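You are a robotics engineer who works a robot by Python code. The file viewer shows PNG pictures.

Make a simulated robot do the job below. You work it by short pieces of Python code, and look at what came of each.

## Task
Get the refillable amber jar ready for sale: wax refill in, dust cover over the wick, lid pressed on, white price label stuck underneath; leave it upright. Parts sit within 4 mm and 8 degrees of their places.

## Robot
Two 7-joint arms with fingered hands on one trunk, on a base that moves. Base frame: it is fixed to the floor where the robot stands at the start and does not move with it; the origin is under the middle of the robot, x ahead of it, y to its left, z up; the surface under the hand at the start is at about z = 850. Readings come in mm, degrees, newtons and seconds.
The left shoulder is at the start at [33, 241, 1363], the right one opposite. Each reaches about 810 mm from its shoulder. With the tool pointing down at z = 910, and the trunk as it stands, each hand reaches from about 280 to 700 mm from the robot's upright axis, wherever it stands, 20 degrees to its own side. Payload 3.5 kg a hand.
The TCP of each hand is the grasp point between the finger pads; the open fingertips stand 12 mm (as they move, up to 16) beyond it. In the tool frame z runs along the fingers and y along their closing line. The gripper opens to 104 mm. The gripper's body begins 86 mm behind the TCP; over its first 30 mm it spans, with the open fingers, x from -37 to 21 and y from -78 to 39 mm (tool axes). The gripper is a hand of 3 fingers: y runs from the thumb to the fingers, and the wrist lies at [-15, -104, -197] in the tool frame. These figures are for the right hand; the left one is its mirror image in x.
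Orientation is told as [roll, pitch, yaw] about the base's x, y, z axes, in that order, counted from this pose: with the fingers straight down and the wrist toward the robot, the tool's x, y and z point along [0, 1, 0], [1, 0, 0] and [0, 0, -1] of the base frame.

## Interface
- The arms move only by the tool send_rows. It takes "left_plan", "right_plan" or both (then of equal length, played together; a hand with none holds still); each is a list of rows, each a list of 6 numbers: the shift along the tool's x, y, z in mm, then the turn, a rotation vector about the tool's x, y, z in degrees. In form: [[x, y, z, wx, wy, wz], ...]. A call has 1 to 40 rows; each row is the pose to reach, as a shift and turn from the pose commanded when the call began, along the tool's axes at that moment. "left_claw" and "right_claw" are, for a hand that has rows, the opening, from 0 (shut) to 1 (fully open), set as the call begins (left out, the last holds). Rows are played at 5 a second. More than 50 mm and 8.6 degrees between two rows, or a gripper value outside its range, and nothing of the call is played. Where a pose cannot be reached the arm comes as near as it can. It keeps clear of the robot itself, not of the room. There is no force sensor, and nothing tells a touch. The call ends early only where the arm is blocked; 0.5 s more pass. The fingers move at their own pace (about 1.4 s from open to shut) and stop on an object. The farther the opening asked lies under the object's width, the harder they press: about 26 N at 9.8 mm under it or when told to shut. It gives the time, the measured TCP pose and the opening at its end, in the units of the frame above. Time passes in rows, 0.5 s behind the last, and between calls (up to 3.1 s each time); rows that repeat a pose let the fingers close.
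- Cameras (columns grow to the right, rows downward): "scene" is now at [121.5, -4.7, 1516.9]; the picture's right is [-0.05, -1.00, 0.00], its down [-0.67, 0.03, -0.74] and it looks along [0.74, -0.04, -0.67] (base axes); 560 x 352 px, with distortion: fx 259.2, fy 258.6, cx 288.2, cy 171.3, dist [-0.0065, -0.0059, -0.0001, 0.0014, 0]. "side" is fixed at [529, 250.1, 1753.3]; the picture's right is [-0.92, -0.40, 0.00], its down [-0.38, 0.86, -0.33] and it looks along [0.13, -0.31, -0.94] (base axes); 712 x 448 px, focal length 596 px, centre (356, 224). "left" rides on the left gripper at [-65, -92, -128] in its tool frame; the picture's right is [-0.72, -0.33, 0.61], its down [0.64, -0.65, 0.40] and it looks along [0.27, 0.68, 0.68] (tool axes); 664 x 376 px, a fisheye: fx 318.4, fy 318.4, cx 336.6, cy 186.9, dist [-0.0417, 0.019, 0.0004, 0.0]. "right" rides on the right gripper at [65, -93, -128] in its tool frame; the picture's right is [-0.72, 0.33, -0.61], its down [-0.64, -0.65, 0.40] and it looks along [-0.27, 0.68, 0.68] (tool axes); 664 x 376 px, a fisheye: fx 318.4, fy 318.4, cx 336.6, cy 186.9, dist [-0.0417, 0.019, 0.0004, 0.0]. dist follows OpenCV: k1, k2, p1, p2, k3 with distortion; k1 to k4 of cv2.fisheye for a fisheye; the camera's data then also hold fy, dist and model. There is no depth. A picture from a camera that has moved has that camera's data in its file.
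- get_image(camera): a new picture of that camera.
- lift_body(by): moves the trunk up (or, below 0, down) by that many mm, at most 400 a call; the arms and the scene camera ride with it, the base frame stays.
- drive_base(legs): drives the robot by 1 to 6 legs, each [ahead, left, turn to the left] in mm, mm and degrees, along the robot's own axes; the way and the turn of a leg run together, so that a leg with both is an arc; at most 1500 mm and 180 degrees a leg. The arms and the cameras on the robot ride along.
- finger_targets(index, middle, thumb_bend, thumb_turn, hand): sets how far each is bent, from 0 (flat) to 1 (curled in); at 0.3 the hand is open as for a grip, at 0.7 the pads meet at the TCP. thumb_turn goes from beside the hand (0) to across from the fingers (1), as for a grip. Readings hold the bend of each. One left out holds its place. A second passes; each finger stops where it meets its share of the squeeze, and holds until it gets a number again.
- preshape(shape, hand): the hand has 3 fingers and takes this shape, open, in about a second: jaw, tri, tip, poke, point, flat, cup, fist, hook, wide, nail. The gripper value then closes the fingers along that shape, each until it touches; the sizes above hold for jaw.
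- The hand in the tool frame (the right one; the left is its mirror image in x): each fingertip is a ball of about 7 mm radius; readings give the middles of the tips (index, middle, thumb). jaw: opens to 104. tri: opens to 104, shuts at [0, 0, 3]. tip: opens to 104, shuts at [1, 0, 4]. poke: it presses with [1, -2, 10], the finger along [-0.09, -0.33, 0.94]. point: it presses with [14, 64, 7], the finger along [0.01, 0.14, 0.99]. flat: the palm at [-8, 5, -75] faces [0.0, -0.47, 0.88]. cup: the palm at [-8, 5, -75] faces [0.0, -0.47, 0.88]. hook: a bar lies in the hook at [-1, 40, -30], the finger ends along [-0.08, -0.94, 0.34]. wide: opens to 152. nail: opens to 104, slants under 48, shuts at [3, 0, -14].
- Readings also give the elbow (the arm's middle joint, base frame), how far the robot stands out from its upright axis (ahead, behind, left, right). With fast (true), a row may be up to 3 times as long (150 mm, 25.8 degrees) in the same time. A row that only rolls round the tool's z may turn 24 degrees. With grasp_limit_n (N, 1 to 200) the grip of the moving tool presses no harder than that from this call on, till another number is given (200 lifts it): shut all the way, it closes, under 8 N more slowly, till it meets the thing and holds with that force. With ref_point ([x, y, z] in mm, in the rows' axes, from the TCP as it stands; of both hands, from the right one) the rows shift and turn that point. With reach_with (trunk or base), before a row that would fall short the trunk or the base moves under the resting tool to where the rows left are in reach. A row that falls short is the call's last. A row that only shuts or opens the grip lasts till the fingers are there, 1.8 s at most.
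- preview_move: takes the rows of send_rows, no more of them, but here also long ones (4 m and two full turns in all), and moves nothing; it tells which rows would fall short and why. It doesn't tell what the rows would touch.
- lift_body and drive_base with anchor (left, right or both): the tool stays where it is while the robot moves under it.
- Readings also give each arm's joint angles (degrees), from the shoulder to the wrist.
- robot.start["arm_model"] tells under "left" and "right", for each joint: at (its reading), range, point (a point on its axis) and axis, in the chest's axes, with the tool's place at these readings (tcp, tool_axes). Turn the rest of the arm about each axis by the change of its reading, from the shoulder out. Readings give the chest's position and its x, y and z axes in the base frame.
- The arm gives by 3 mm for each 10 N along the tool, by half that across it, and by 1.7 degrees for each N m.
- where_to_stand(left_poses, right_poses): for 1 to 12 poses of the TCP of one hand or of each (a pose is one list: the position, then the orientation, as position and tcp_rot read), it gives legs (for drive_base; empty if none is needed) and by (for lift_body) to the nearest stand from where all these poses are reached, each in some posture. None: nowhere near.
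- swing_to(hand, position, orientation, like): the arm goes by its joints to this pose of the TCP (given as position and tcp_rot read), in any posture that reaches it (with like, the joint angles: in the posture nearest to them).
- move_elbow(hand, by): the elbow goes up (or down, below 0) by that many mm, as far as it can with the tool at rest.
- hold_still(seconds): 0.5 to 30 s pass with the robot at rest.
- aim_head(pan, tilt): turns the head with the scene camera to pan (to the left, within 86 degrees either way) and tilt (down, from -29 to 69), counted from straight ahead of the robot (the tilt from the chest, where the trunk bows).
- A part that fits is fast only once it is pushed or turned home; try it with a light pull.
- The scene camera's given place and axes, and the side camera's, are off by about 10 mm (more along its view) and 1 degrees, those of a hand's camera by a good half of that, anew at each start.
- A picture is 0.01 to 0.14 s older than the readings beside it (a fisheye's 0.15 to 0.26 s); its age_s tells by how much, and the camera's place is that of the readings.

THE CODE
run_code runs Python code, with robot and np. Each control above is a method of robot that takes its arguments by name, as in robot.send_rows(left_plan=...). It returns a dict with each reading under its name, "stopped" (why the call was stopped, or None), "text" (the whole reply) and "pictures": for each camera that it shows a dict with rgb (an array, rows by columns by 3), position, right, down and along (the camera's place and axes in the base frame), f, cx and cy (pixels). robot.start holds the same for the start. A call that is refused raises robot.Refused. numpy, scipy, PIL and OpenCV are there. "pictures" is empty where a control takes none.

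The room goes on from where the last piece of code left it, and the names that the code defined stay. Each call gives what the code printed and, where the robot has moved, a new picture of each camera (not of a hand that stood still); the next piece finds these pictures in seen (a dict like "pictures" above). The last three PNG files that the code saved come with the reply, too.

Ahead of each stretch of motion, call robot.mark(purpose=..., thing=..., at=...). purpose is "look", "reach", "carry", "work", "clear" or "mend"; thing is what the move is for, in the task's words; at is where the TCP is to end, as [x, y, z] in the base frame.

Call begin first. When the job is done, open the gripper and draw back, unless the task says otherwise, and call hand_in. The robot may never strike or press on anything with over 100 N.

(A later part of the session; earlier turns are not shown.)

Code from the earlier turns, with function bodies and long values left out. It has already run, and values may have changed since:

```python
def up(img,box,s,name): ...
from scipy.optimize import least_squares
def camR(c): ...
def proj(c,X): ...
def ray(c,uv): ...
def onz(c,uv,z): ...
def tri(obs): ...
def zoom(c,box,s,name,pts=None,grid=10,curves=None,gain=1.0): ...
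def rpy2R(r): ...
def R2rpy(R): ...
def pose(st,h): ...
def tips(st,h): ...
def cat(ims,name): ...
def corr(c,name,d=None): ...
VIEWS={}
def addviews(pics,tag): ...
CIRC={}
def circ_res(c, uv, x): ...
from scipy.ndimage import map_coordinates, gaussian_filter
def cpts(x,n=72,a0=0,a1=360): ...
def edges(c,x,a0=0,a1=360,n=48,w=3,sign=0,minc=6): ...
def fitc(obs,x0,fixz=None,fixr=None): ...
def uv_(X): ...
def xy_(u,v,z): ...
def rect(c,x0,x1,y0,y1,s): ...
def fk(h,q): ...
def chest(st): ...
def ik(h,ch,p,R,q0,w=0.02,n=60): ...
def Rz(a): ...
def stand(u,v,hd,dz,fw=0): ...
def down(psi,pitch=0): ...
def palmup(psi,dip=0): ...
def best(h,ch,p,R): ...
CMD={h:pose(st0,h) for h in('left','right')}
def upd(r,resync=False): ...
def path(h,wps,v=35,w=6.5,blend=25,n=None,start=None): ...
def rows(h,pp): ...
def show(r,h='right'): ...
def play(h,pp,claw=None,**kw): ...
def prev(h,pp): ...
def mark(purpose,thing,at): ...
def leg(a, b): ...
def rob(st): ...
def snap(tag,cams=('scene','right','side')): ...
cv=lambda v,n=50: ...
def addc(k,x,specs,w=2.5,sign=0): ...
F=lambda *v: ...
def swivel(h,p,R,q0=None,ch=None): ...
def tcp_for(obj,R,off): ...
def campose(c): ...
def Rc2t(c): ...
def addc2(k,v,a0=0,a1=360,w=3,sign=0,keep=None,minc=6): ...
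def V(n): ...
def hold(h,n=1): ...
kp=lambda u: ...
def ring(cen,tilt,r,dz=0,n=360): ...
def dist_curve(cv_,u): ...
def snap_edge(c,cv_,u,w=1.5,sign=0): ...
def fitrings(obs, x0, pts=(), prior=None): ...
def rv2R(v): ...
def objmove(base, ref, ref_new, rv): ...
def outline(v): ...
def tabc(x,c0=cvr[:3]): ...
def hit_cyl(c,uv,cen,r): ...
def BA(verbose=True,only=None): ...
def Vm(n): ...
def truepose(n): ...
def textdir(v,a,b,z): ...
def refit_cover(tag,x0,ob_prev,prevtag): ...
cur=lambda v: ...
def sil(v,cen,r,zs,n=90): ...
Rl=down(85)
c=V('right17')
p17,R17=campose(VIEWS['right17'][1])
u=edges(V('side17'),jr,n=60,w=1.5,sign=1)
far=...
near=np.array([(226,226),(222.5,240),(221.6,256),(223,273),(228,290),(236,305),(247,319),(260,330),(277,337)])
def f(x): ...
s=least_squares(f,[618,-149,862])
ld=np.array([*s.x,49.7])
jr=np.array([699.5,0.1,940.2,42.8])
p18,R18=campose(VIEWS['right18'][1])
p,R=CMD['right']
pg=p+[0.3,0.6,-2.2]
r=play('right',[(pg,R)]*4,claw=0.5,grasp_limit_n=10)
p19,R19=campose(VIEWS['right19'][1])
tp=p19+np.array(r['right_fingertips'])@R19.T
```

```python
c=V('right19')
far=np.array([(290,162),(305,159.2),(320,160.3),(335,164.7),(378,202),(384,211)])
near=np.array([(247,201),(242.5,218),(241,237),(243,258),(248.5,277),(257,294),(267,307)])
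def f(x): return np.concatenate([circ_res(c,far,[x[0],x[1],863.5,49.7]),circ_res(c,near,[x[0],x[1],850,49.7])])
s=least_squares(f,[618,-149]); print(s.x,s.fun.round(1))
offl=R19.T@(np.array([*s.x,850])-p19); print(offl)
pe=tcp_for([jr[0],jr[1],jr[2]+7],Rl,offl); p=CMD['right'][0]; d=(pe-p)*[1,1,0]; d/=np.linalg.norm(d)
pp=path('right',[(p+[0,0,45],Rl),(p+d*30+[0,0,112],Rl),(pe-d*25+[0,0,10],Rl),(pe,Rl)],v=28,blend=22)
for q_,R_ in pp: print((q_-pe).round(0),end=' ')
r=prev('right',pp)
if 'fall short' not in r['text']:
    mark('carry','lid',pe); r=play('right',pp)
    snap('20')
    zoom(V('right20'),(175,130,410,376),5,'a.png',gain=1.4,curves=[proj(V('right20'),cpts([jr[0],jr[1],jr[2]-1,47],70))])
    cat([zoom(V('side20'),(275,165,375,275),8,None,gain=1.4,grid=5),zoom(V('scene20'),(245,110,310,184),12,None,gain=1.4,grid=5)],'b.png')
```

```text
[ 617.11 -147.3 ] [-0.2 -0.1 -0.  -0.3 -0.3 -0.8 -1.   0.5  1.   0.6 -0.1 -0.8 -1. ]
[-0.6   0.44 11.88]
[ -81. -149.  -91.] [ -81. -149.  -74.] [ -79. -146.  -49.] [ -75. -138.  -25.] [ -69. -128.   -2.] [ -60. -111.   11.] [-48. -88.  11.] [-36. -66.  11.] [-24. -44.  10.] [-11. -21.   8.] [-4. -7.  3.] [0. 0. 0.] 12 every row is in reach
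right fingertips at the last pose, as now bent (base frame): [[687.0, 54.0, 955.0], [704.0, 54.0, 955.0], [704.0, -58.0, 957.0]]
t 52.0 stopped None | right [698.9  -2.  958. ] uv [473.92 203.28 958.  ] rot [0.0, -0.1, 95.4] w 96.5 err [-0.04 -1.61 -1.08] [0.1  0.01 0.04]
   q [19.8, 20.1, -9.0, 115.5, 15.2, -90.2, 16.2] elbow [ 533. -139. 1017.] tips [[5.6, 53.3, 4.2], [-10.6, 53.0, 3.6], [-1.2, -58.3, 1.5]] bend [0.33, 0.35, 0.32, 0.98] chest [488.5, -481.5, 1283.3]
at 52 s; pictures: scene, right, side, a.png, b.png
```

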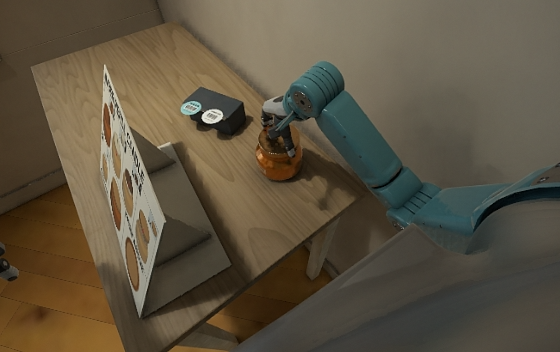

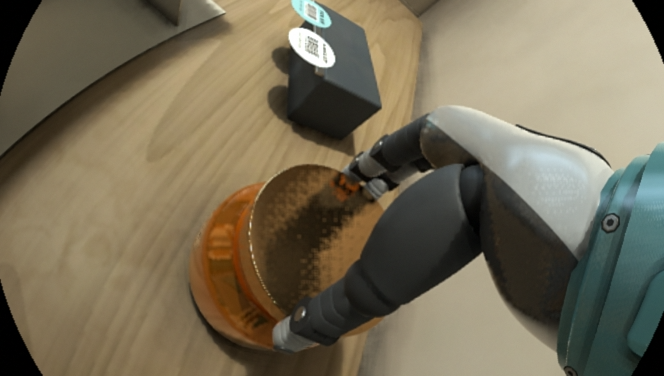

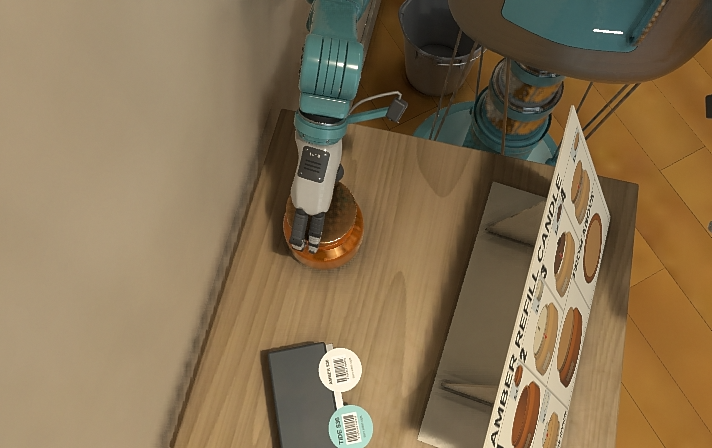

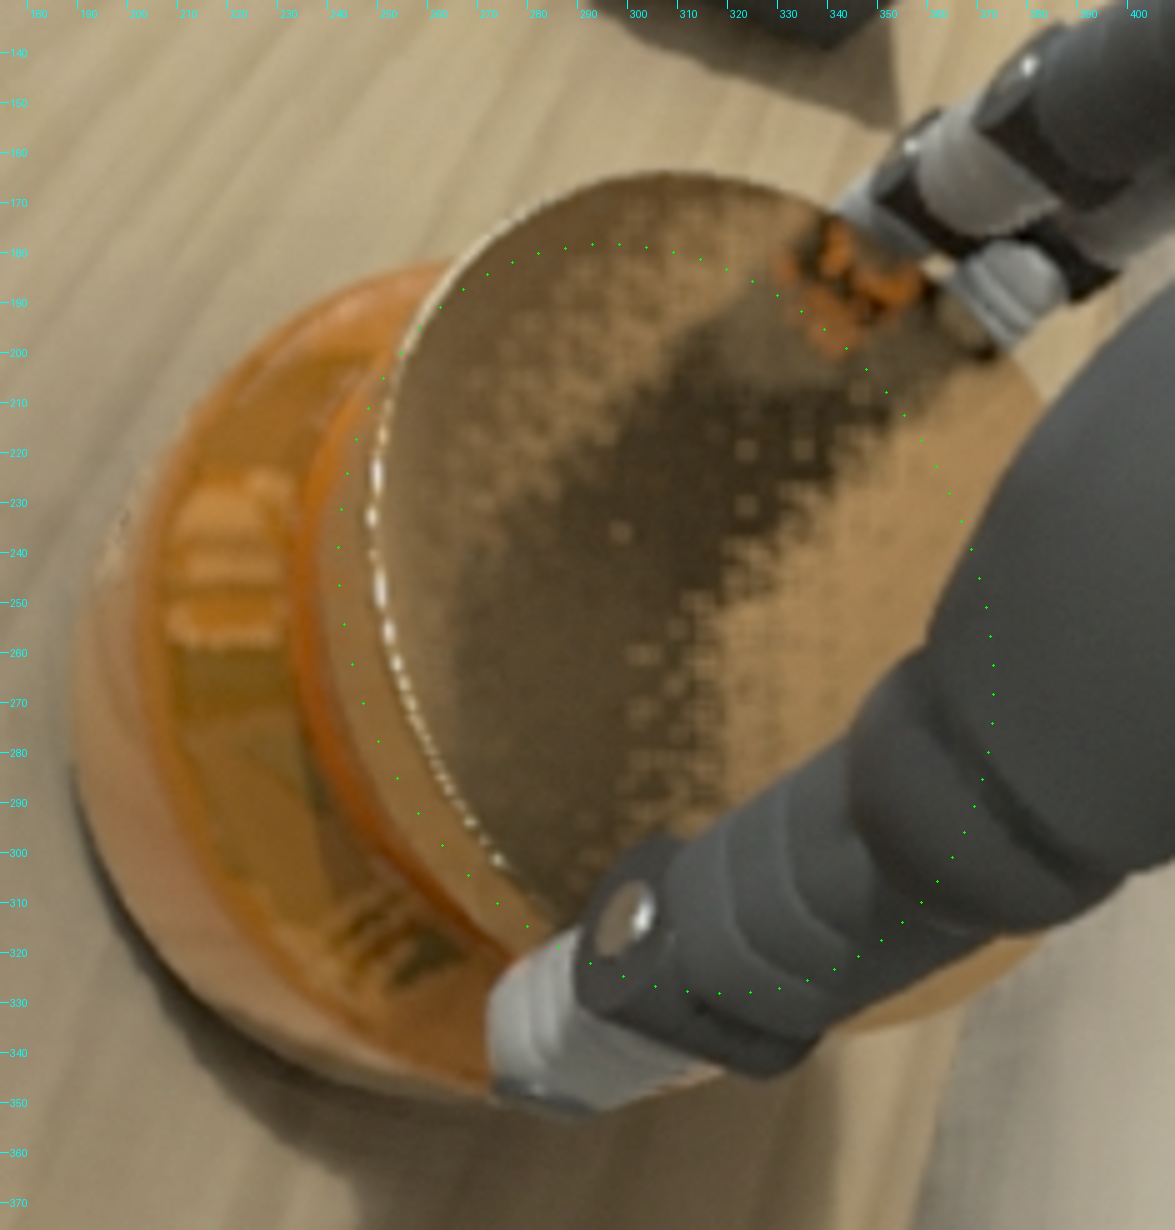

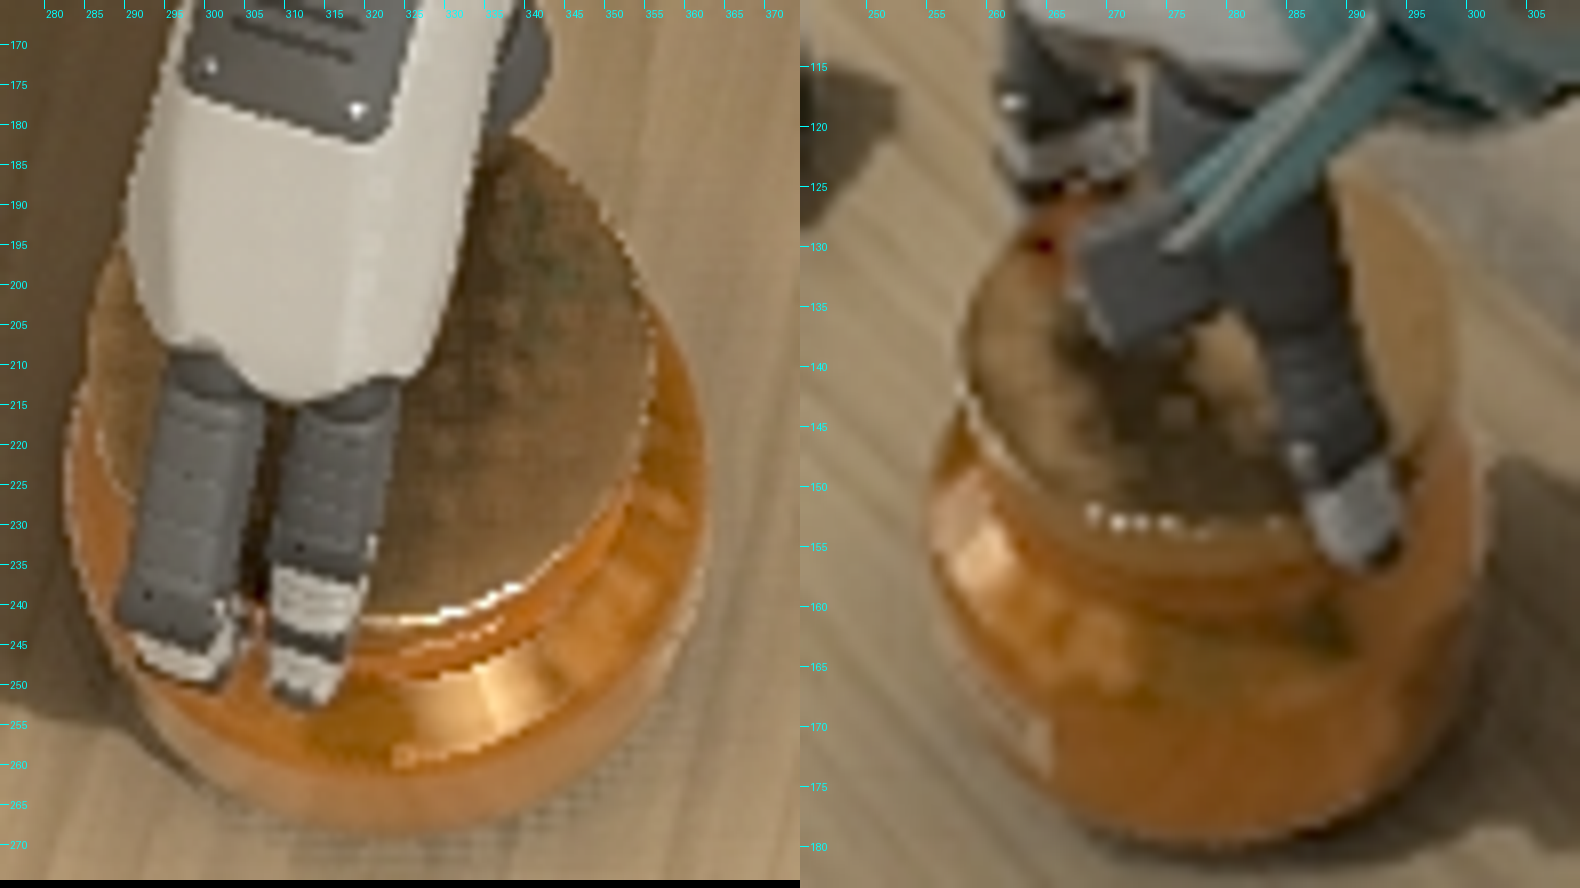

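```python
ob=[('right20',49.4,-1.0,[(275,174),(290,166.3),(308,163.6),(325,166),(340,172),(377,201),(383,209),(383,319),(372,328),(358,334.3),(346,336)]),
('right20',48.7,-0.4,[(250,224),(249,233),(250.7,248),(254,262),(258,274),(263,285),(268.5,294),(274.3,301.5)]),
('right20',49.7,-13.3,[(241,225),(238.3,242),(239,258),(243,275),(250,291),(259,304),(270,316),(245,212)]),
('side20',49.4,-1.0,[(339,182),(345,186),(351,192.5),(355,201),(356.6,210),(289,196),(286,203),(285,210),(286.5,220)]),
('side20',48.7,-0.4,[(322,242),(328,241.8),(334,240),(338.5,238),(344,234),(351,226)]),
('scene20',48.7,-0.4,[(269,152.2),(273,153),(278,153.7),(284,153),(263,149)]),
('scene20',49.4,-1.0,[(257.7,137),(260,130.5),(293,125.5),(297.5,131),(299.5,138)]),
('scene20',49.7,-13.3,[(265,154),(272,157),(280,157.6),(286,156.5)])]
x,e,sd=fitrings(ob,[699,0,960,.1,.1]); print('all',x,e,sd)
for v,rr,dz,u in ob: print(v,dz,dist_curve(proj(V(v),ring(x[:3],x[3:],rr,dz)),u).round(1))
xh,e,sd=fitrings(ob[:3],x); print('hand',xh,e,sd)
xs,e,sd=fitrings(ob[3:],x,prior=lambda y:(y[3:]-xh[3:])*2); print('fixed cams',xs,e,sd)
p20,R20=campose(VIEWS['right20'][1]); print(p20,CMD['right'][0],R20.T@(xh[:3]-p20))
# jar as the hand camera sees it: belly silhouette and the label as a check of the camera's pose
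lb=CIRC['lab']['x']; u=edges(V('right20'),lb,w=4,sign=-1); print('label by this view',fitc([(V('right20'),u)],lb,fixz=lb[2]),lb)
xl20=x.copy()
```

```text
all [699.47  -3.83 961.52   1.07  -3.8 ] 0.8126649550088597 [0.13 0.19 0.27 0.33 0.62]
right20 -1.0 [-0.9 -1.2 -1.  -0.4  0.4  0.  -0.1 -1.1 -1.1 -0.9 -0. ]
right20 -0.4 [ 0.3 -0.2  0.5  0.8  0.5  0.1  0.   0.1]
right20 -13.3 [ 0.2 -0.7 -1.3 -1.6 -1.8 -1.4 -1.3  0.1]
side20 -1.0 [ 1.4  1.1  0.7  0.5 -0.1 -0.1 -1.  -1.5 -2. ]
side20 -0.4 [-0.9 -1.2 -1.  -0.9 -0.5 -0.2]
scene20 -0.4 [ 0.   0.2 -0.2 -0.3 -0.1]
scene20 -1.0 [-0.3 -0.8 -0.4  0.  -0.4]
scene20 -13.3 [-0.3 -0.4 -0.5 -0.6]
hand [699.07  -4.88 963.05   0.24  -3.  ] 0.5860059824979056 [0.17 0.24 0.33 0.33 0.53]
fixed cams [700.04  -2.64 959.03   0.3   -3.04] 0.4795810191923288 [0.37 0.33 0.75 0.26 0.25]
[697.99  -1.61 958.42] [698.94  -0.39 959.08] [-0.75 -3.36 -4.63]
label by this view (array([585.74, 185.26, 925.09,  29.34]), np.float64(0.208844095421091)) [586.07 184.9  925.09  29.26]
at 52 s; pictures: none, as the robot has not moved
```

```python
def hl(v,pts,w=2.0):
    # snap to brightness ridge along the radial direction
    c=V(v); g=gaussian_filter(c['rgb'].astype(float).mean(2),0.6); pts=np.array(pts,float); out=[]
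    for i,p in enumerate(pts):
        a=pts[max(i-1,0)]; b=pts[min(i+1,len(pts)-1)]; t=(b-a)/np.linalg.norm(b-a); n_=np.array([t[1],-t[0]])
        s=np.arange(-w,w+.01,.1); q=p+s[:,None]*n_; val=sum(map_coordinates(g,[q[:,1]+k*t[1],q[:,0]+k*t[0]],order=3,prefilter=False) for k in(-1,0,1)); out.append(q[val.argmax()])
    return np.array(out)
def se(v,pts,w=1.5):
    c=V(v); img=gaussian_filter(c['rgb'].astype(float),(0.6,0.6,0)); pts=np.array(pts,float); out=[]
    for i,p in enumerate(pts):
        d=np.linalg.norm(pts-p,axis=1); d[i]=1e9; j=d.argmin(); t=(pts[j]-p)/d[j]; n_=np.array([t[1],-t[0]])
        s=np.arange(-w,w+.01,.1); q=p+s[:,None]*n_
        val=np.stack([sum(map_coordinates(img[...,ch],[q[:,1]+k*t[1],q[:,0]+k*t[0]],order=3,prefilter=False) for k in(-1,0,1)) for ch in range(3)],1)
        m=np.linalg.norm(np.gradient(val,axis=0),axis=1); jj=m.argmax(); out.append(q[jj] if 0<jj<len(s)-1 else p)
    return np.array(out)
LO={
'A':[('right17','far',se('right17',[(270,185.3),(285,183.4),(300,185),(315,190.5),(329,199.5),(341,211),(351,225),(359,241),(363.5,258),(365.3,275),(364,288)])),
     ('right17','hl',hl('right17',[(243,205),(236,217),(231.5,233),(230,245),(231,258),(233,271),(238,286),(244,298),(249,305)])),
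     ('right17','bot',se('right17',[(226,226),(222.5,240),(221.6,256),(223,273),(228,290)])),
     ('side0','far',se('side0',[(384,154),(390,148.5),(398,145.2),(408,144),(418,145.4),(426,149.3)])),
     ('side0','hl',hl('side0',[(402,199),(408,200),(413,200),(418,199),(424,197)])),
     ('side0','bot',se('side0',[(386,193.5),(392,199),(400,202.3),(409,203.4),(418,202),(426,198)]))],
'B':[('right19','far',se('right19',[(290,162),(305,159.2),(320,160.3),(335,164.7),(378,202),(384,211)])),
     ('right19','hl',hl('right19',[(264,185),(258,198),(255,211),(253.7,219),(252.6,227),(254.4,242),(256,251),(260,264),(264,275),(268,284),(272.5,290),(277.5,297)])),
     ('right19','bot',se('right19',[(247,201),(242.5,218),(241,237),(243,258),(248.5,277),(257,294)]))],
'C':[('right20','far',se('right20',ob[0][3])),('right20','hl',hl('right20',[(259,193),(253,208)]+ob[1][3])),('right20','bot',se('right20',sorted(ob[2][3],key=lambda t:t[1]))),
     ('side20','far',se('side20',[(339,182),(345,186),(351,192.5),(289,196),(286,203),(285,210)])),('side20','hl',hl('side20',ob[4][3])),
     ('scene20','hl',np.array(ob[5][3],float)),('scene20','far',np.array(ob[6][3],float)),('scene20','bot',np.array(ob[7][3],float))]}
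def f(x,det=False):
    sh={'far':(x[0],0),'hl':(x[1],x[2]),'bot':(x[3],x[4])}; r=[]; Pz={'A':[x[5],x[6],x[7],0,0],'B':[x[8],x[9],x[10],0,0],'C':x[11:16]}; info=[]
    for k,l in LO.items():
        for v,t,u in l:
            e=dist_curve(proj(V(v),ring(Pz[k][:3],Pz[k][3:],*sh[t])),u); r.append(e); info.append((v,t,e.round(1)))
    r.append([(x[0]-49.5)/.5,(x[1]-x[0]+.7)/.7,x[2]/1.,(x[3]-49.7)/.5,(x[4]+12.3)/1.5,(x[10]-x[7])/1.])
    return info if det else np.concatenate(r)
s=least_squares(f,[49.5,48.8,0,49.7,-12.3,618,-150,862.5,617,-147,862.5,699.5,-3,960,.1,.1],loss='soft_l1',f_scale=.5,diff_step=1e-5)
print(s.x); print(np.sqrt(np.diag(np.linalg.pinv(s.jac.T@s.jac)))*.5)
for i in f(s.x,True): print(*i)
LS=s.x.copy()
cur=lambda v:[proj(V(v),ring(LS[11:14],LS[14:16],r_,dz,70)) for r_,dz in((LS[0],0),(LS[3],LS[4]))]
cat([zoom(V('right20'),(225,150,400,350),5,None,gain=1.4,curves=cur('right20')),zoom(V('side20'),(275,165,375,275),8,None,gain=1.4,grid=5,curves=cur('side20'))],'a.png')
```

```text
[  50.07   49.54    0.28   50.11  -13.86  618.07 -149.33  863.74  617.95 -147.02  863.68  700.18   -2.59  959.36    0.62   -3.19]
[0.16 0.19 0.47 0.31 0.88 0.17 0.16 0.28 0.16 0.25 0.25 0.17 0.21 0.46 0.35 0.47]
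right17 far [-0.5  0.1  0.   0.1 -0.4 -0.  -0.1  0.2 -0.4 -0.  -0.6]
right17 hl [-0.2  0.4  0.3  0.2  0.3 -0.  -0.4 -0.5 -1. ]
right17 bot [-0.2 -0.   0.1  0.1 -0.2]
side0 far [0.2 0.3 0.4 0.6 0.2 0.2]
side0 hl [ 0.4 -0.  -0.2 -0.  -0. ]
side0 bot [ 0.   0.   0.  -0.  -0.  -0.1]
right19 far [-0.7  0.1  0.2 -0.   0.   0.3]
right19 hl [-0.5 -0.   0.4  0.4 -0.1  0.6  0.5 -0.  -0.1 -0.5 -0.3 -0.5]
right19 bot [-1.8  0.1  0.   0.3  0.1  0.2]
right20 far [-0.6  0.3 -0.3  0.1  0.3 -0.1 -0.  -1.   0.5 -0.  -0.3]
right20 hl [-0.8 -0.2  0.3 -0.1  0.5  0.5  0.4  0.1 -0.1 -0.3]
right20 bot [ 0.2  1.5 -0.6  0.2 -1.4 -1.5  0.  -0. ]
side20 far [0.4 0.3 0.8 0.5 0.1 0.1]
side20 hl [ 0.4 -0.1 -0.1 -0.   0.2 -1.1]
scene20 hl [ 0.1  0.3 -0.1 -0.2  0. ]
scene20 far [-0.1 -0.6 -0.3  0.3 -0.2]
scene20 bot [-0.  -0.1 -0.2 -0.3]
at 52 s; pictures: a.png
```

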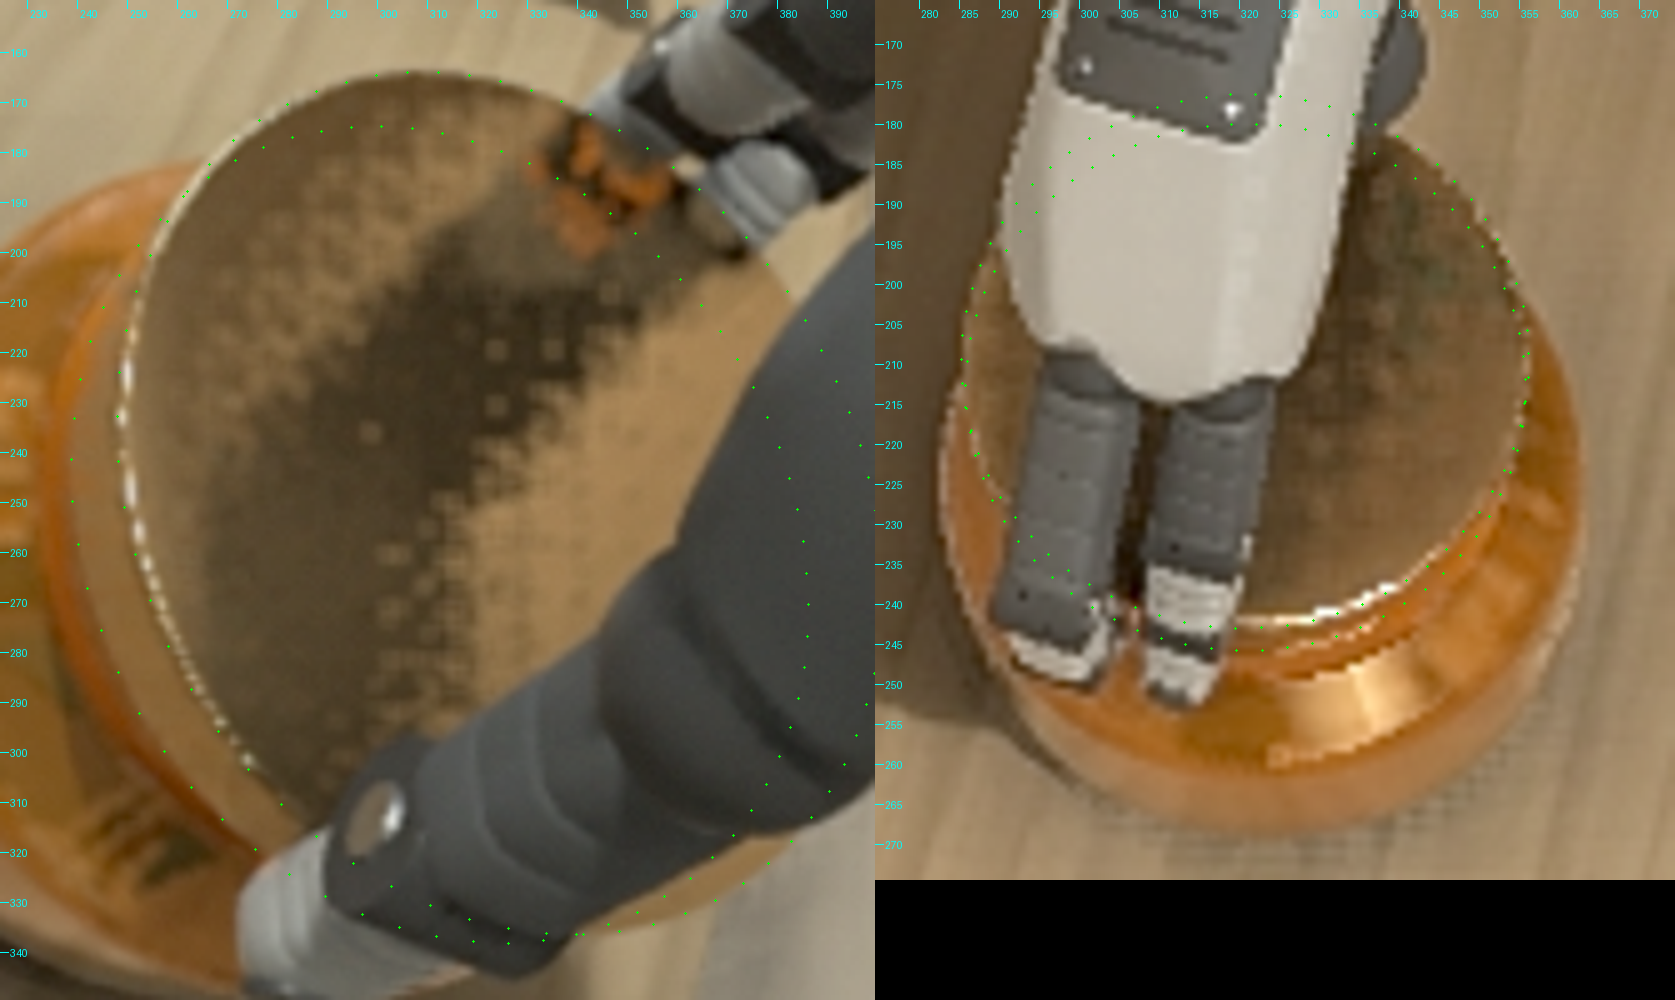

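```python
tl_=np.array([LS[14],LS[15],0]); botl=LS[11:14]+rv2R(tl_)@[0,0,-13.9]; base=CMD['right']
wps=[objmove(base,botl,[jr[0],jr[1],943.5],-tl_),objmove(base,botl,[jr[0],jr[1],935],-tl_)]
pp=path('right',wps,v=3.5,w=1.6,blend=2); print(len(pp))
mark('carry','lid',pp[-1][0]); r=play('right',pp)
snap('21')
cur=lambda v:[proj(V(v),ring([jr[0],jr[1],948.9],[0,0],r_,dz,70)) for r_,dz in((LS[0],0),(LS[3],LS[4]))]
zoom(V('right21'),(175,130,410,376),5,'a.png',gain=1.4,curves=cur('right21'))
cat([zoom(V('side21'),(275,165,375,275),8,None,gain=1.4,grid=5,curves=cur('side21')),zoom(V('scene21'),(245,110,310,184),12,None,gain=1.4,grid=5,curves=cur('scene21'))],'b.png')
```

```text
7
t 53.8 stopped None | right [697.3   2.4 948.4] uv [473.14 207.9  948.4 ] rot [3.1, 0.5, 95.6] w 97.4 err [-0.94  0.1  -0.27] [-0.17 -0.15  0.23]
   q [19.1, 19.7, -7.4, 113.0, 17.8, -87.6, 15.6] elbow [ 530. -141. 1015.] tips [[6.2, 53.2, 4.6], [-11.1, 52.5, 4.4], [0.1, -57.9, 2.3]] bend [0.33, 0.36, 0.31, 0.98] chest [488.5, -481.5, 1283.3]
at 54 s; pictures: scene, right, side, a.png, b.png
```

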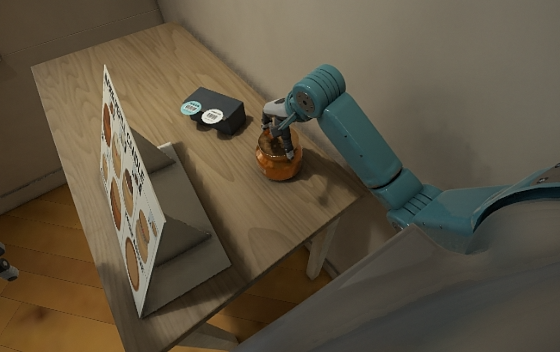

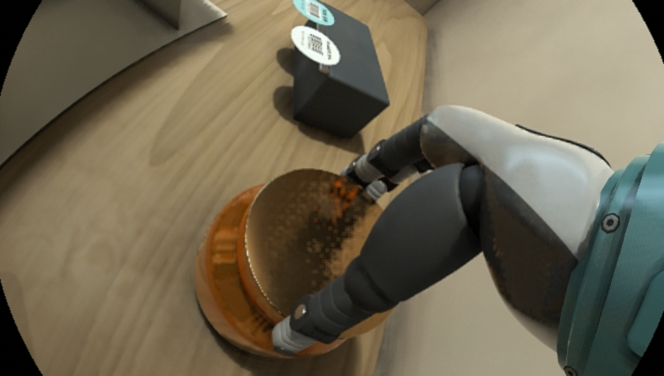

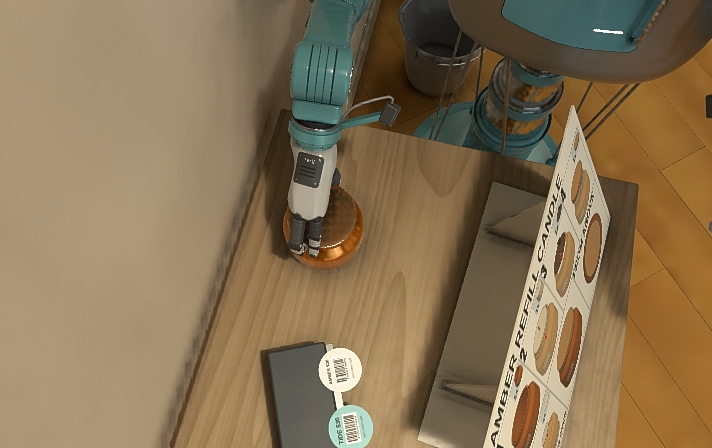

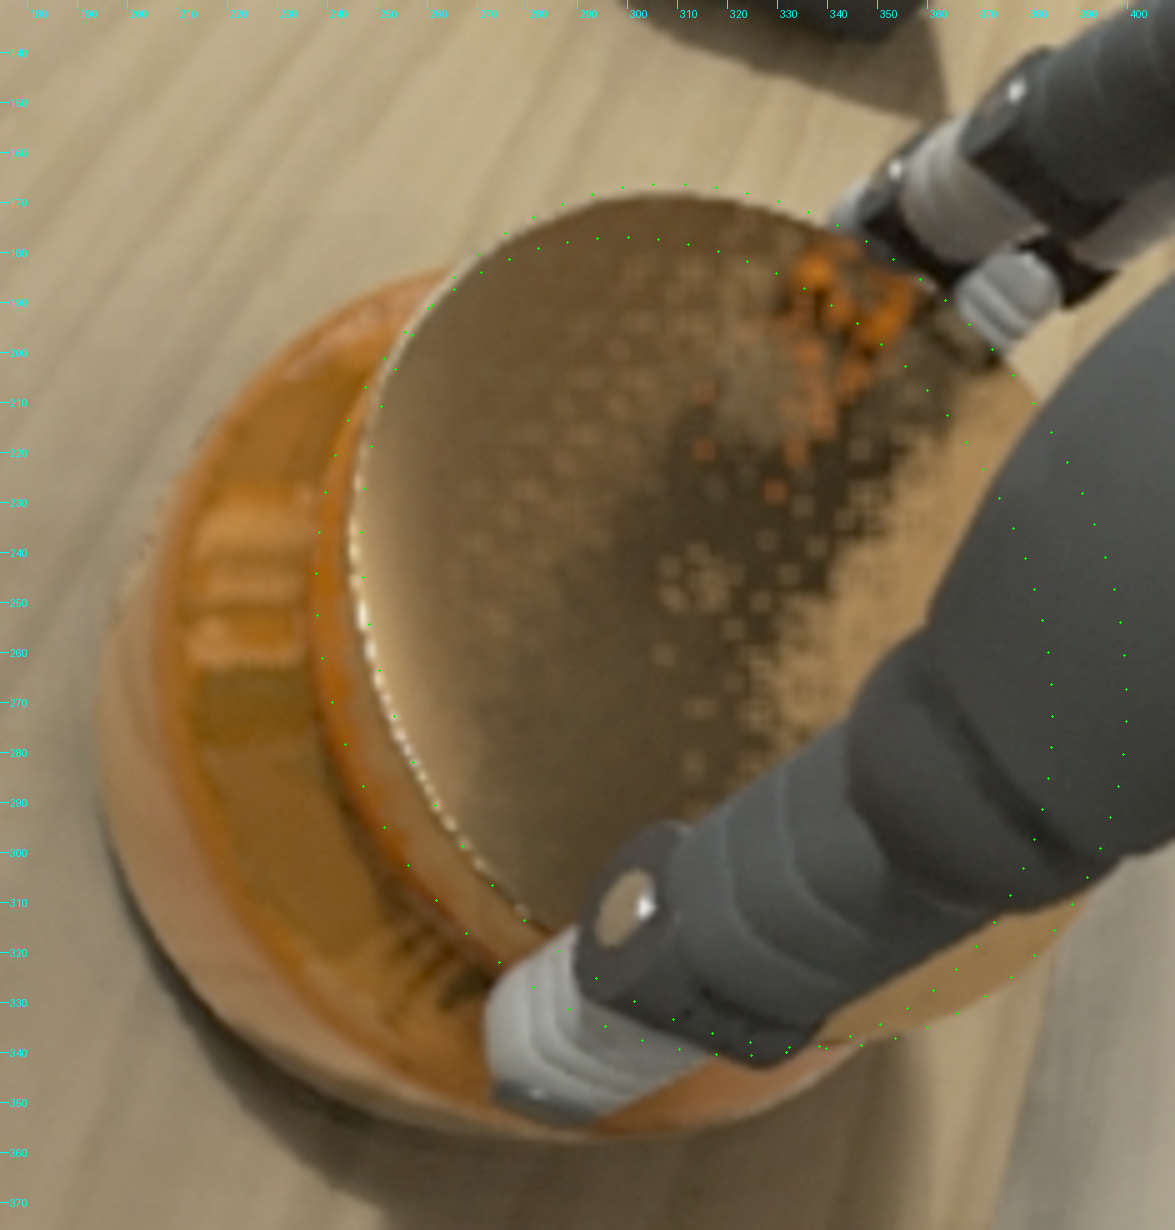

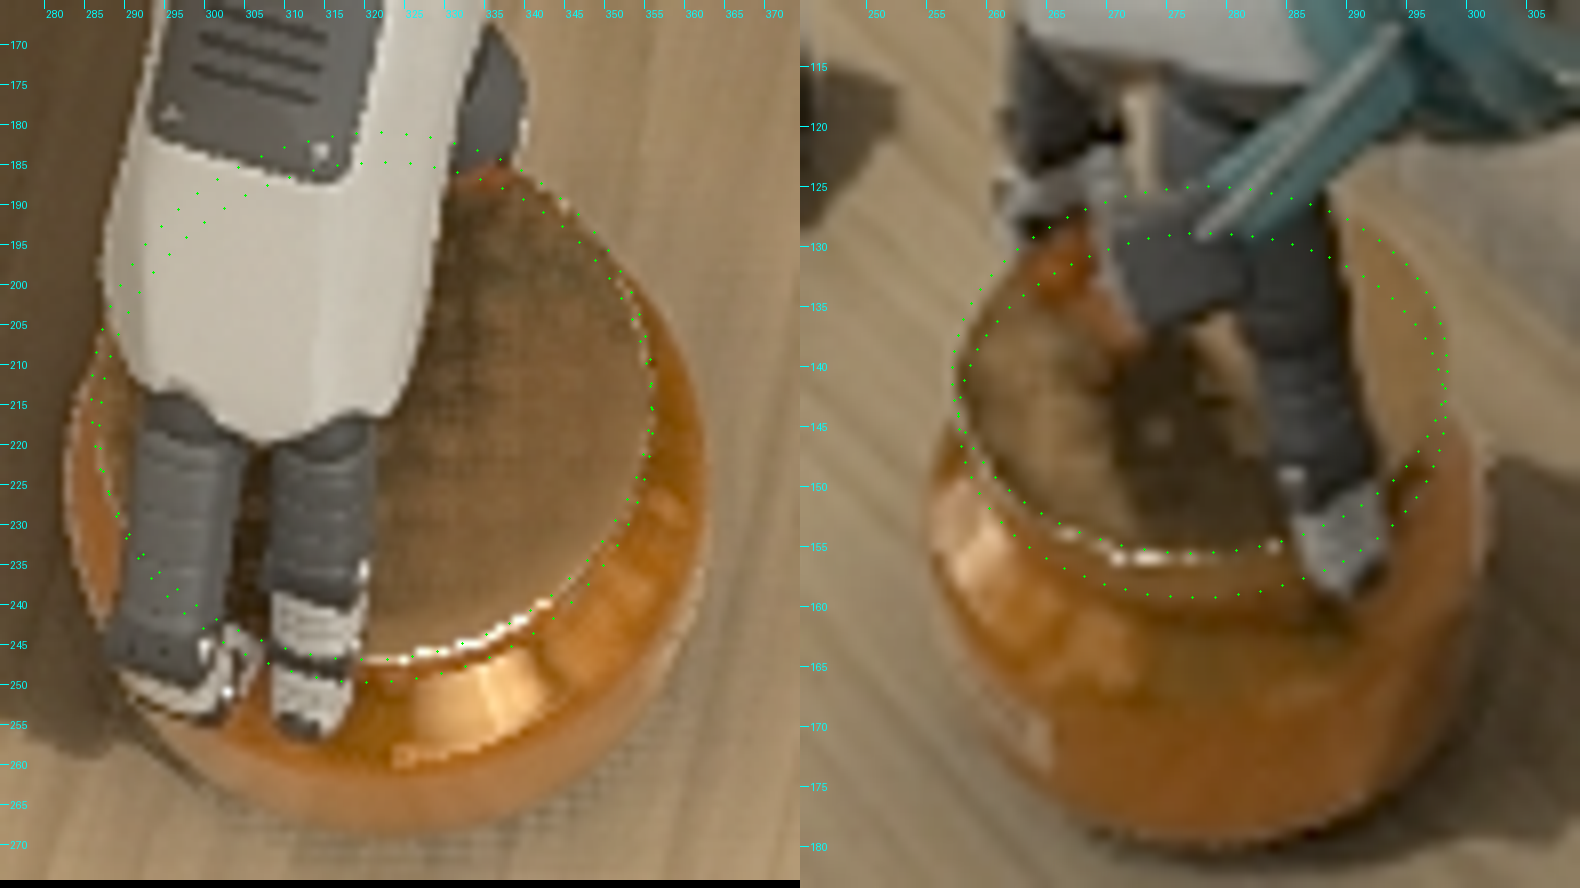

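```python
SH={'far':(LS[0],0),'hl':(LS[1],LS[2]),'bot':(LS[3],LS[4])}
def fitlid(l,x0,prior=None):
    ob=[(v,*SH[t],np.array(u,float)) for v,t,u in l]; x,e,sd=fitrings(ob,x0,prior=prior); print(x,round(e,2),sd)
    for v,rr,dz,u in ob: print('  ',v,round(dz,1),dist_curve(proj(V(v),ring(x[:3],x[3:],rr,dz)),u).round(1))
    return x
l21=[('right21','far',se('right21',[(278,175.5),(292,169.7),(307,167.8),(322,169.7),(337,174.5),(377,203),(382,209.5),(388,316),(380,324),(369,331.5),(356,336.5)])),
('right21','hl',hl('right21',[(261,189),(254,200),(248.5,213),(246,228),(245,240),(247,253),(250,265),(254.5,276),(260,287),(266,297),(272,305),(279,312)])),
('side21','hl',hl('side21',[(322,247),(328,246.2),(333,245),(338,242.5),(342.5,240),(348,233.5),(352.5,226)])),
('side21','far',se('side21',[(339,186),(345,189.7),(350,195),(287,208),(286,216)])),
('scene21','hl',hl('scene21',[(262,150),(266.5,154),(271,155.8),(275,156),(279,156),(284,155)])),
('scene21','far',[(257.2,140),(259.5,133.5),(291,127.3),(296,132),(298.5,139)])]
xl=fitlid(l21,[699.5,0,949,.1,.1])
```

```text
[699.06   0.5  948.69  -0.21  -4.34] 0.52 [0.17 0.17 0.3  0.34 0.45]
   right21 0 [ 0.9  0.3 -0.1  0.   0.2 -0.1 -0.   0.3 -0.   0.2 -0. ]
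   right21 0.3 [-1.4 -1.1 -0.7  0.2 -0.2 -0.   0.3  0.2  0.5  0.3  0.6 -0.7]
   side21 0.3 [0.4 0.7 0.3 0.4 0.3 0.9 1. ]
   side21 0 [-0.1  0.5 -0.1 -0.1  0.1]
   scene21 0.3 [-1.2  0.  -0.5 -0.3 -0.8 -0.7]
   scene21 0 [-0.1 -0.4 -0.2 -0.1 -0.3]
at 54 s; pictures: none, as the robot has not moved
```

```python
base=CMD['right']
w=objmove(base,xl[:3],xl[:3]+[0.8,-0.3,-6],[0,1.5,0])
pp=path('right',[w],v=2.5,w=1)
mark('carry','lid',w[0]); r=play('right',pp)
snap('22')
cur=lambda v:[proj(V(v),ring([jr[0],jr[1],942.7],[0,0],r_,dz,70)) for r_,dz in((LS[0],0),(LS[3],LS[4]))]
zoom(V('right22'),(175,130,410,376),5,'a.png',gain=1.4,curves=cur('right22'))
cat([zoom(V('side22'),(275,165,375,275),8,None,gain=1.4,grid=5,curves=cur('side22')),zoom(V('scene22'),(245,110,310,184),12,None,gain=1.4,grid=5,curves=cur('scene22'))],'b.png')
```

```text
t 55.1 stopped None | right [698.9   3.5 942.2] uv [474.91 208.69 942.2 ] rot [4.7, 0.0, 95.5] w 97.7 err [-0.14  1.5  -0.49] [ 0.18 -0.01  0.13]
   q [18.1, 19.7, -6.0, 112.3, 19.5, -85.5, 15.1] elbow [ 527. -146. 1013.] tips [[6.2, 53.2, 4.6], [-11.1, 52.5, 4.4], [0.5, -58.9, 2.0]] bend [0.33, 0.36, 0.31, 0.97] chest [488.5, -481.6, 1283.3]
at 55 s; pictures: scene, right, side, a.png, b.png
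```

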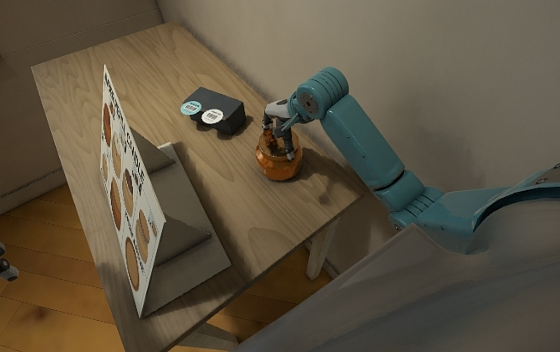

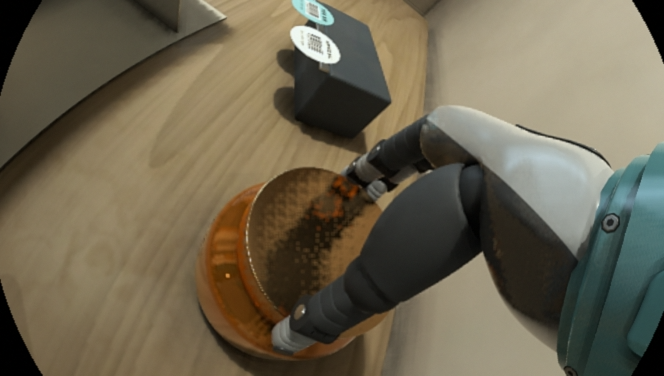

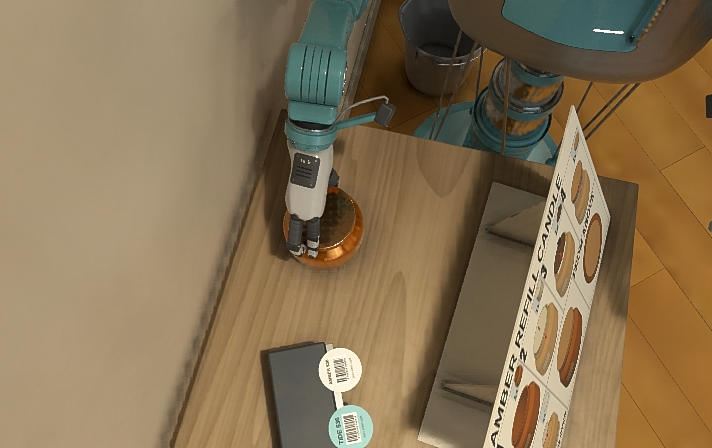

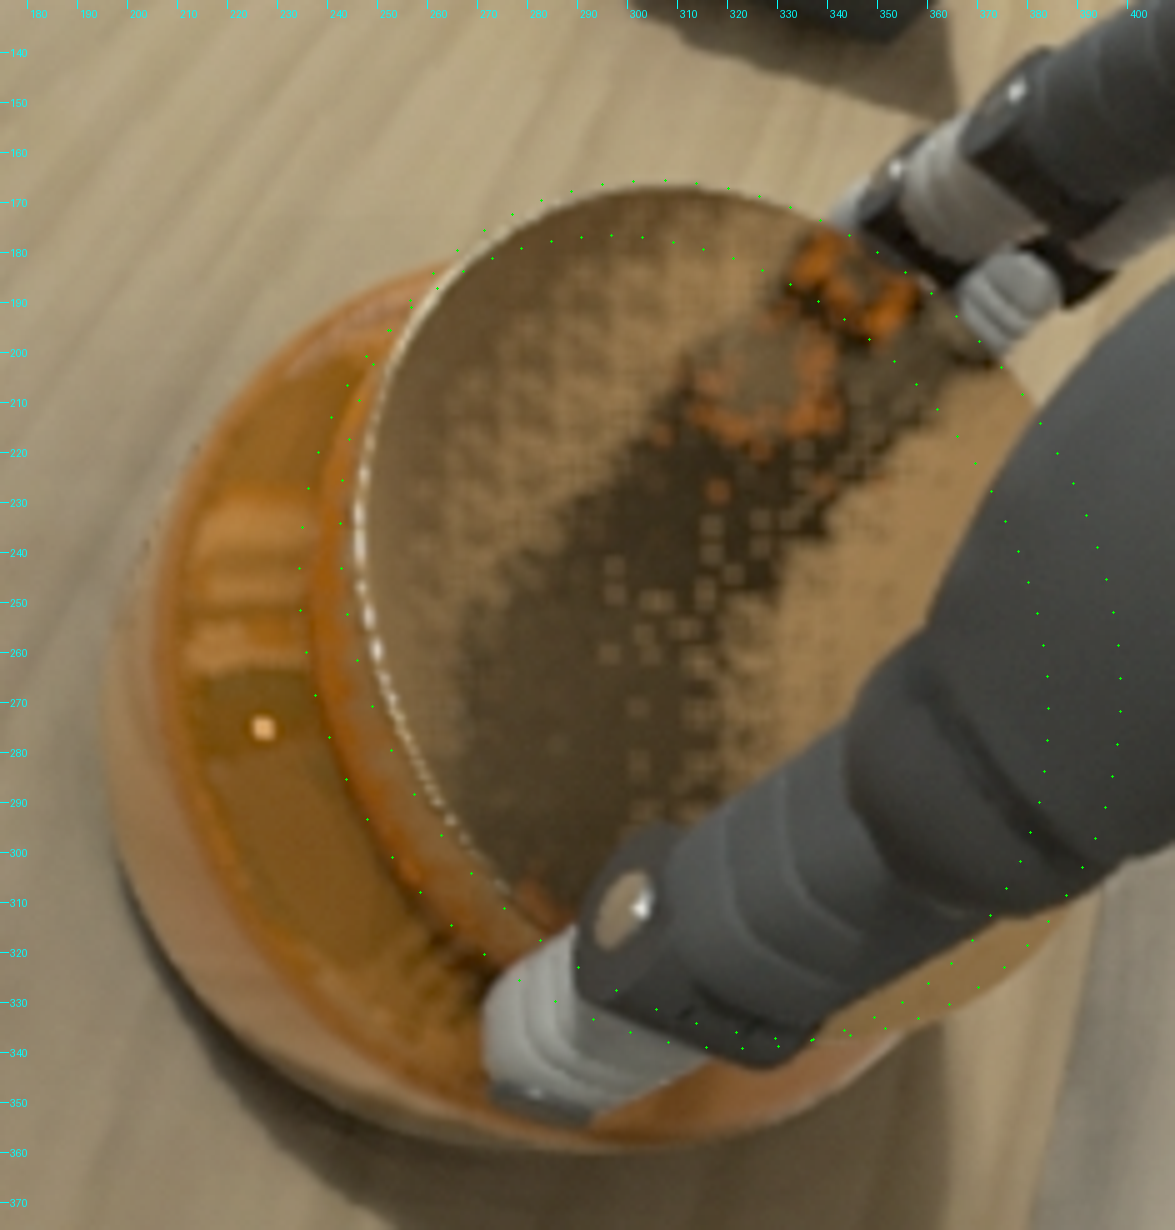

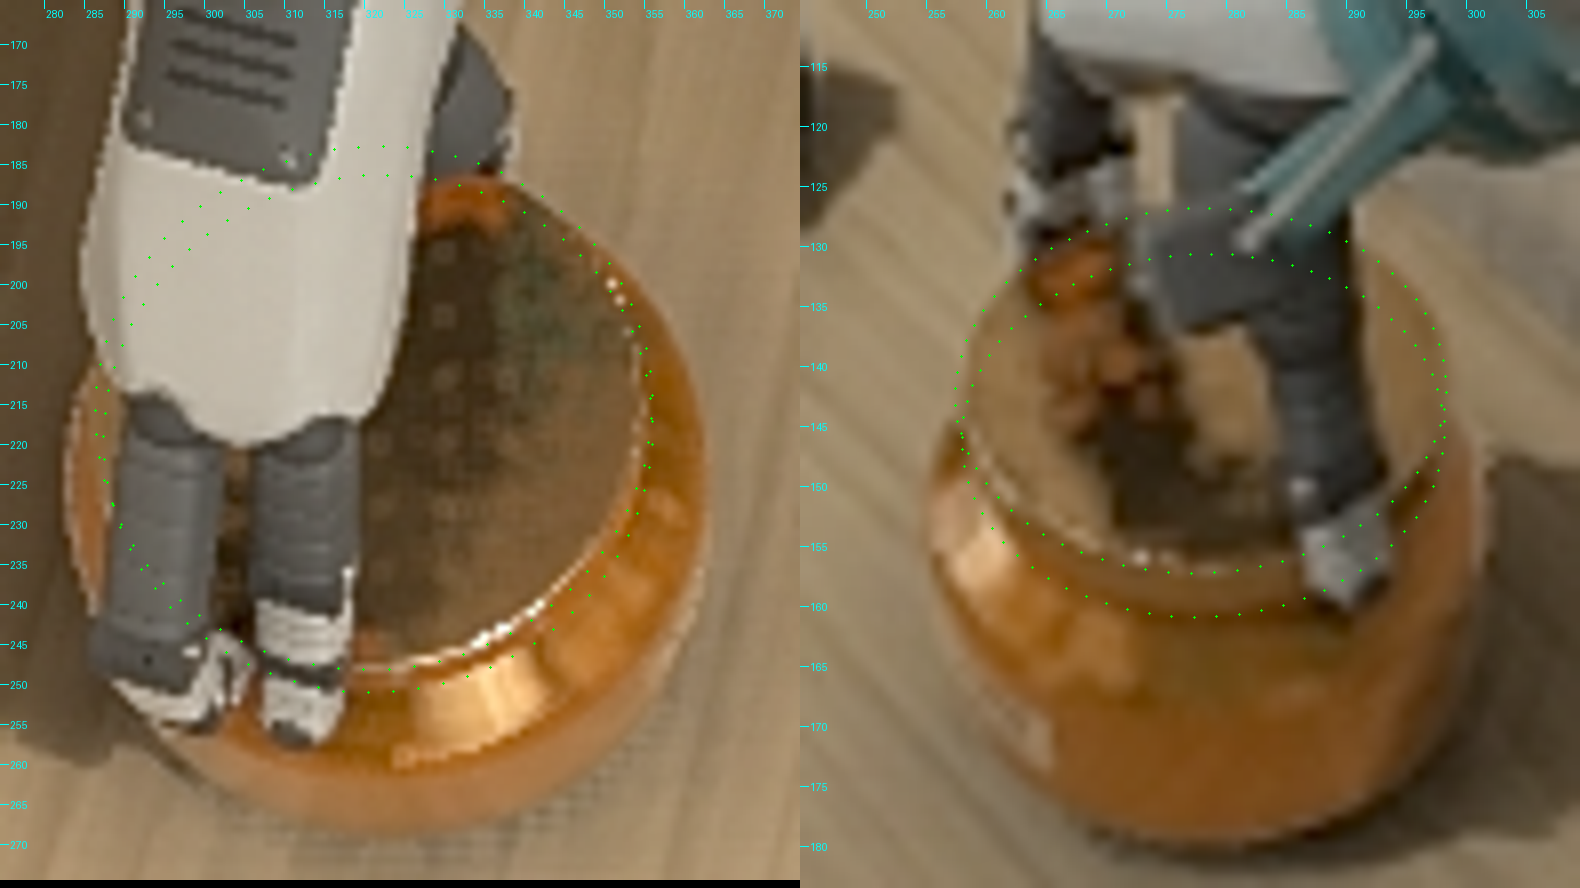

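```python
l22=[('right22','far',se('right22',[(279,173.5),(293,168),(308,166.5),(322,168.3),(337,173),(377,203),(382,209),(387,315),(380,323),(369,331),(357,335.5)])),
('right22','hl',hl('right22',[(261,189),(254.5,200),(249.5,213),(246.7,228),(246.5,240),(248.3,253),(251.5,265),(256,277),(261,288),(267,297),(273,305),(279,311)])),
('side22','hl',hl('side22',[(321,248),(328,247),(333,245),(338,243),(342.5,239.5),(348,233.5),(352,226)])),
('scene22','hl',hl('scene22',[(261,149.5),(266.5,153.7),(271,155.6),(275,156),(279,156.2),(284,155.3)])),
('scene22','far',[(257.7,141),(260,134),(291,128.3),(296,133),(298.7,140)])]
xl=fitlid(l22,[699.5,0,943,.1,.1]); print(outline('side22'))
```

```text
[700.85   0.53 942.89  -0.08  -0.44] 0.72 [0.17 0.22 0.34 0.35 0.42]
   right22 0 [ 1.   0.2 -0.2 -0.3  0.2 -0.  -0.   0.   0.   0.1 -0.7]
   right22 0.3 [-1.  -0.8 -0.2  0.1  0.2  0.5  0.6  0.6  0.2 -0.1 -2.2 -2. ]
   side22 0.3 [-0.4 -0.2 -0.3 -0.1  0.  -0.1 -0.4]
   scene22 0.3 [-1.8  1.1  0.2  0.  -0.7 -1.2]
   scene22 0 [-0.3 -0.8 -1.  -0.4 -0. ]
(array([698.79,   1.04, 868.  ,  59.5 ]), np.float64(0.7772798819918348))
at 55 s; pictures: none, as the robot has not moved
```

```python
p,R=CMD['right']
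mark('carry','lid',p+[-1,-.3,-1.2]); r=play('right',[(p+[-.6,-.2,-.6],R),(p+[-1,-.3,-1.2],R)])
p,R=CMD['right']
Rp=down(82); pc=tcp_for([699.6,0.2,963],Rp,[-1.5,0,0])+[0.5,0,0]
pp=[(p,R)]*2+path('right',[(p+[0,0,12],R),(pc,Rp)],v=12,w=3,blend=4)
mark('clear','lid',pc); r=play('right',pp,claw=0.73)
snap('23')
zoom(V('right23'),(175,130,410,376),5,'a.png',gain=1.4)
cat([zoom(V('side23'),(275,165,375,275),8,None,gain=1.4,grid=5),zoom(V('scene23'),(245,110,310,184),12,None,gain=1.4,grid=5)],'b.png')
```

```text
t 55.7 stopped None | right [697.6   2.8 942.8] uv [473.5  208.24 942.8 ] rot [4.6, -0.1, 95.5] w 97.6 err [-0.44  1.1   1.31] [ 0.29 -0.1   0.13]
   q [18.0, 19.6, -6.2, 112.4, 19.2, -85.4, 15.2] elbow [ 527. -146. 1013.] tips [[6.2, 53.4, 4.3], [-11.1, 52.5, 4.4], [0.2, -58.8, 1.9]] bend [0.33, 0.36, 0.31, 0.97] chest [488.5, -481.7, 1283.3]
t 58.2 stopped None | right [696.2   1.5 962.2] uv [471.89 207.21 962.2 ] rot [0.2, 0.2, 92.4] w 110.8 err [-2.4   1.36 -0.8 ] [-0.21  0.19  0.04]
   q [20.9, 19.2, -9.5, 115.2, 12.8, -91.7, 18.6] elbow [ 526. -132. 1014.] tips [[6.6, 61.3, 0.9], [-10.5, 62.8, 2.1], [-0.3, -63.3, 0.0]] bend [0.28, 0.28, 0.38, 0.97] chest [488.4, -481.5, 1283.3]
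at 58 s; pictures: scene, right, side, a.png, b.png
```

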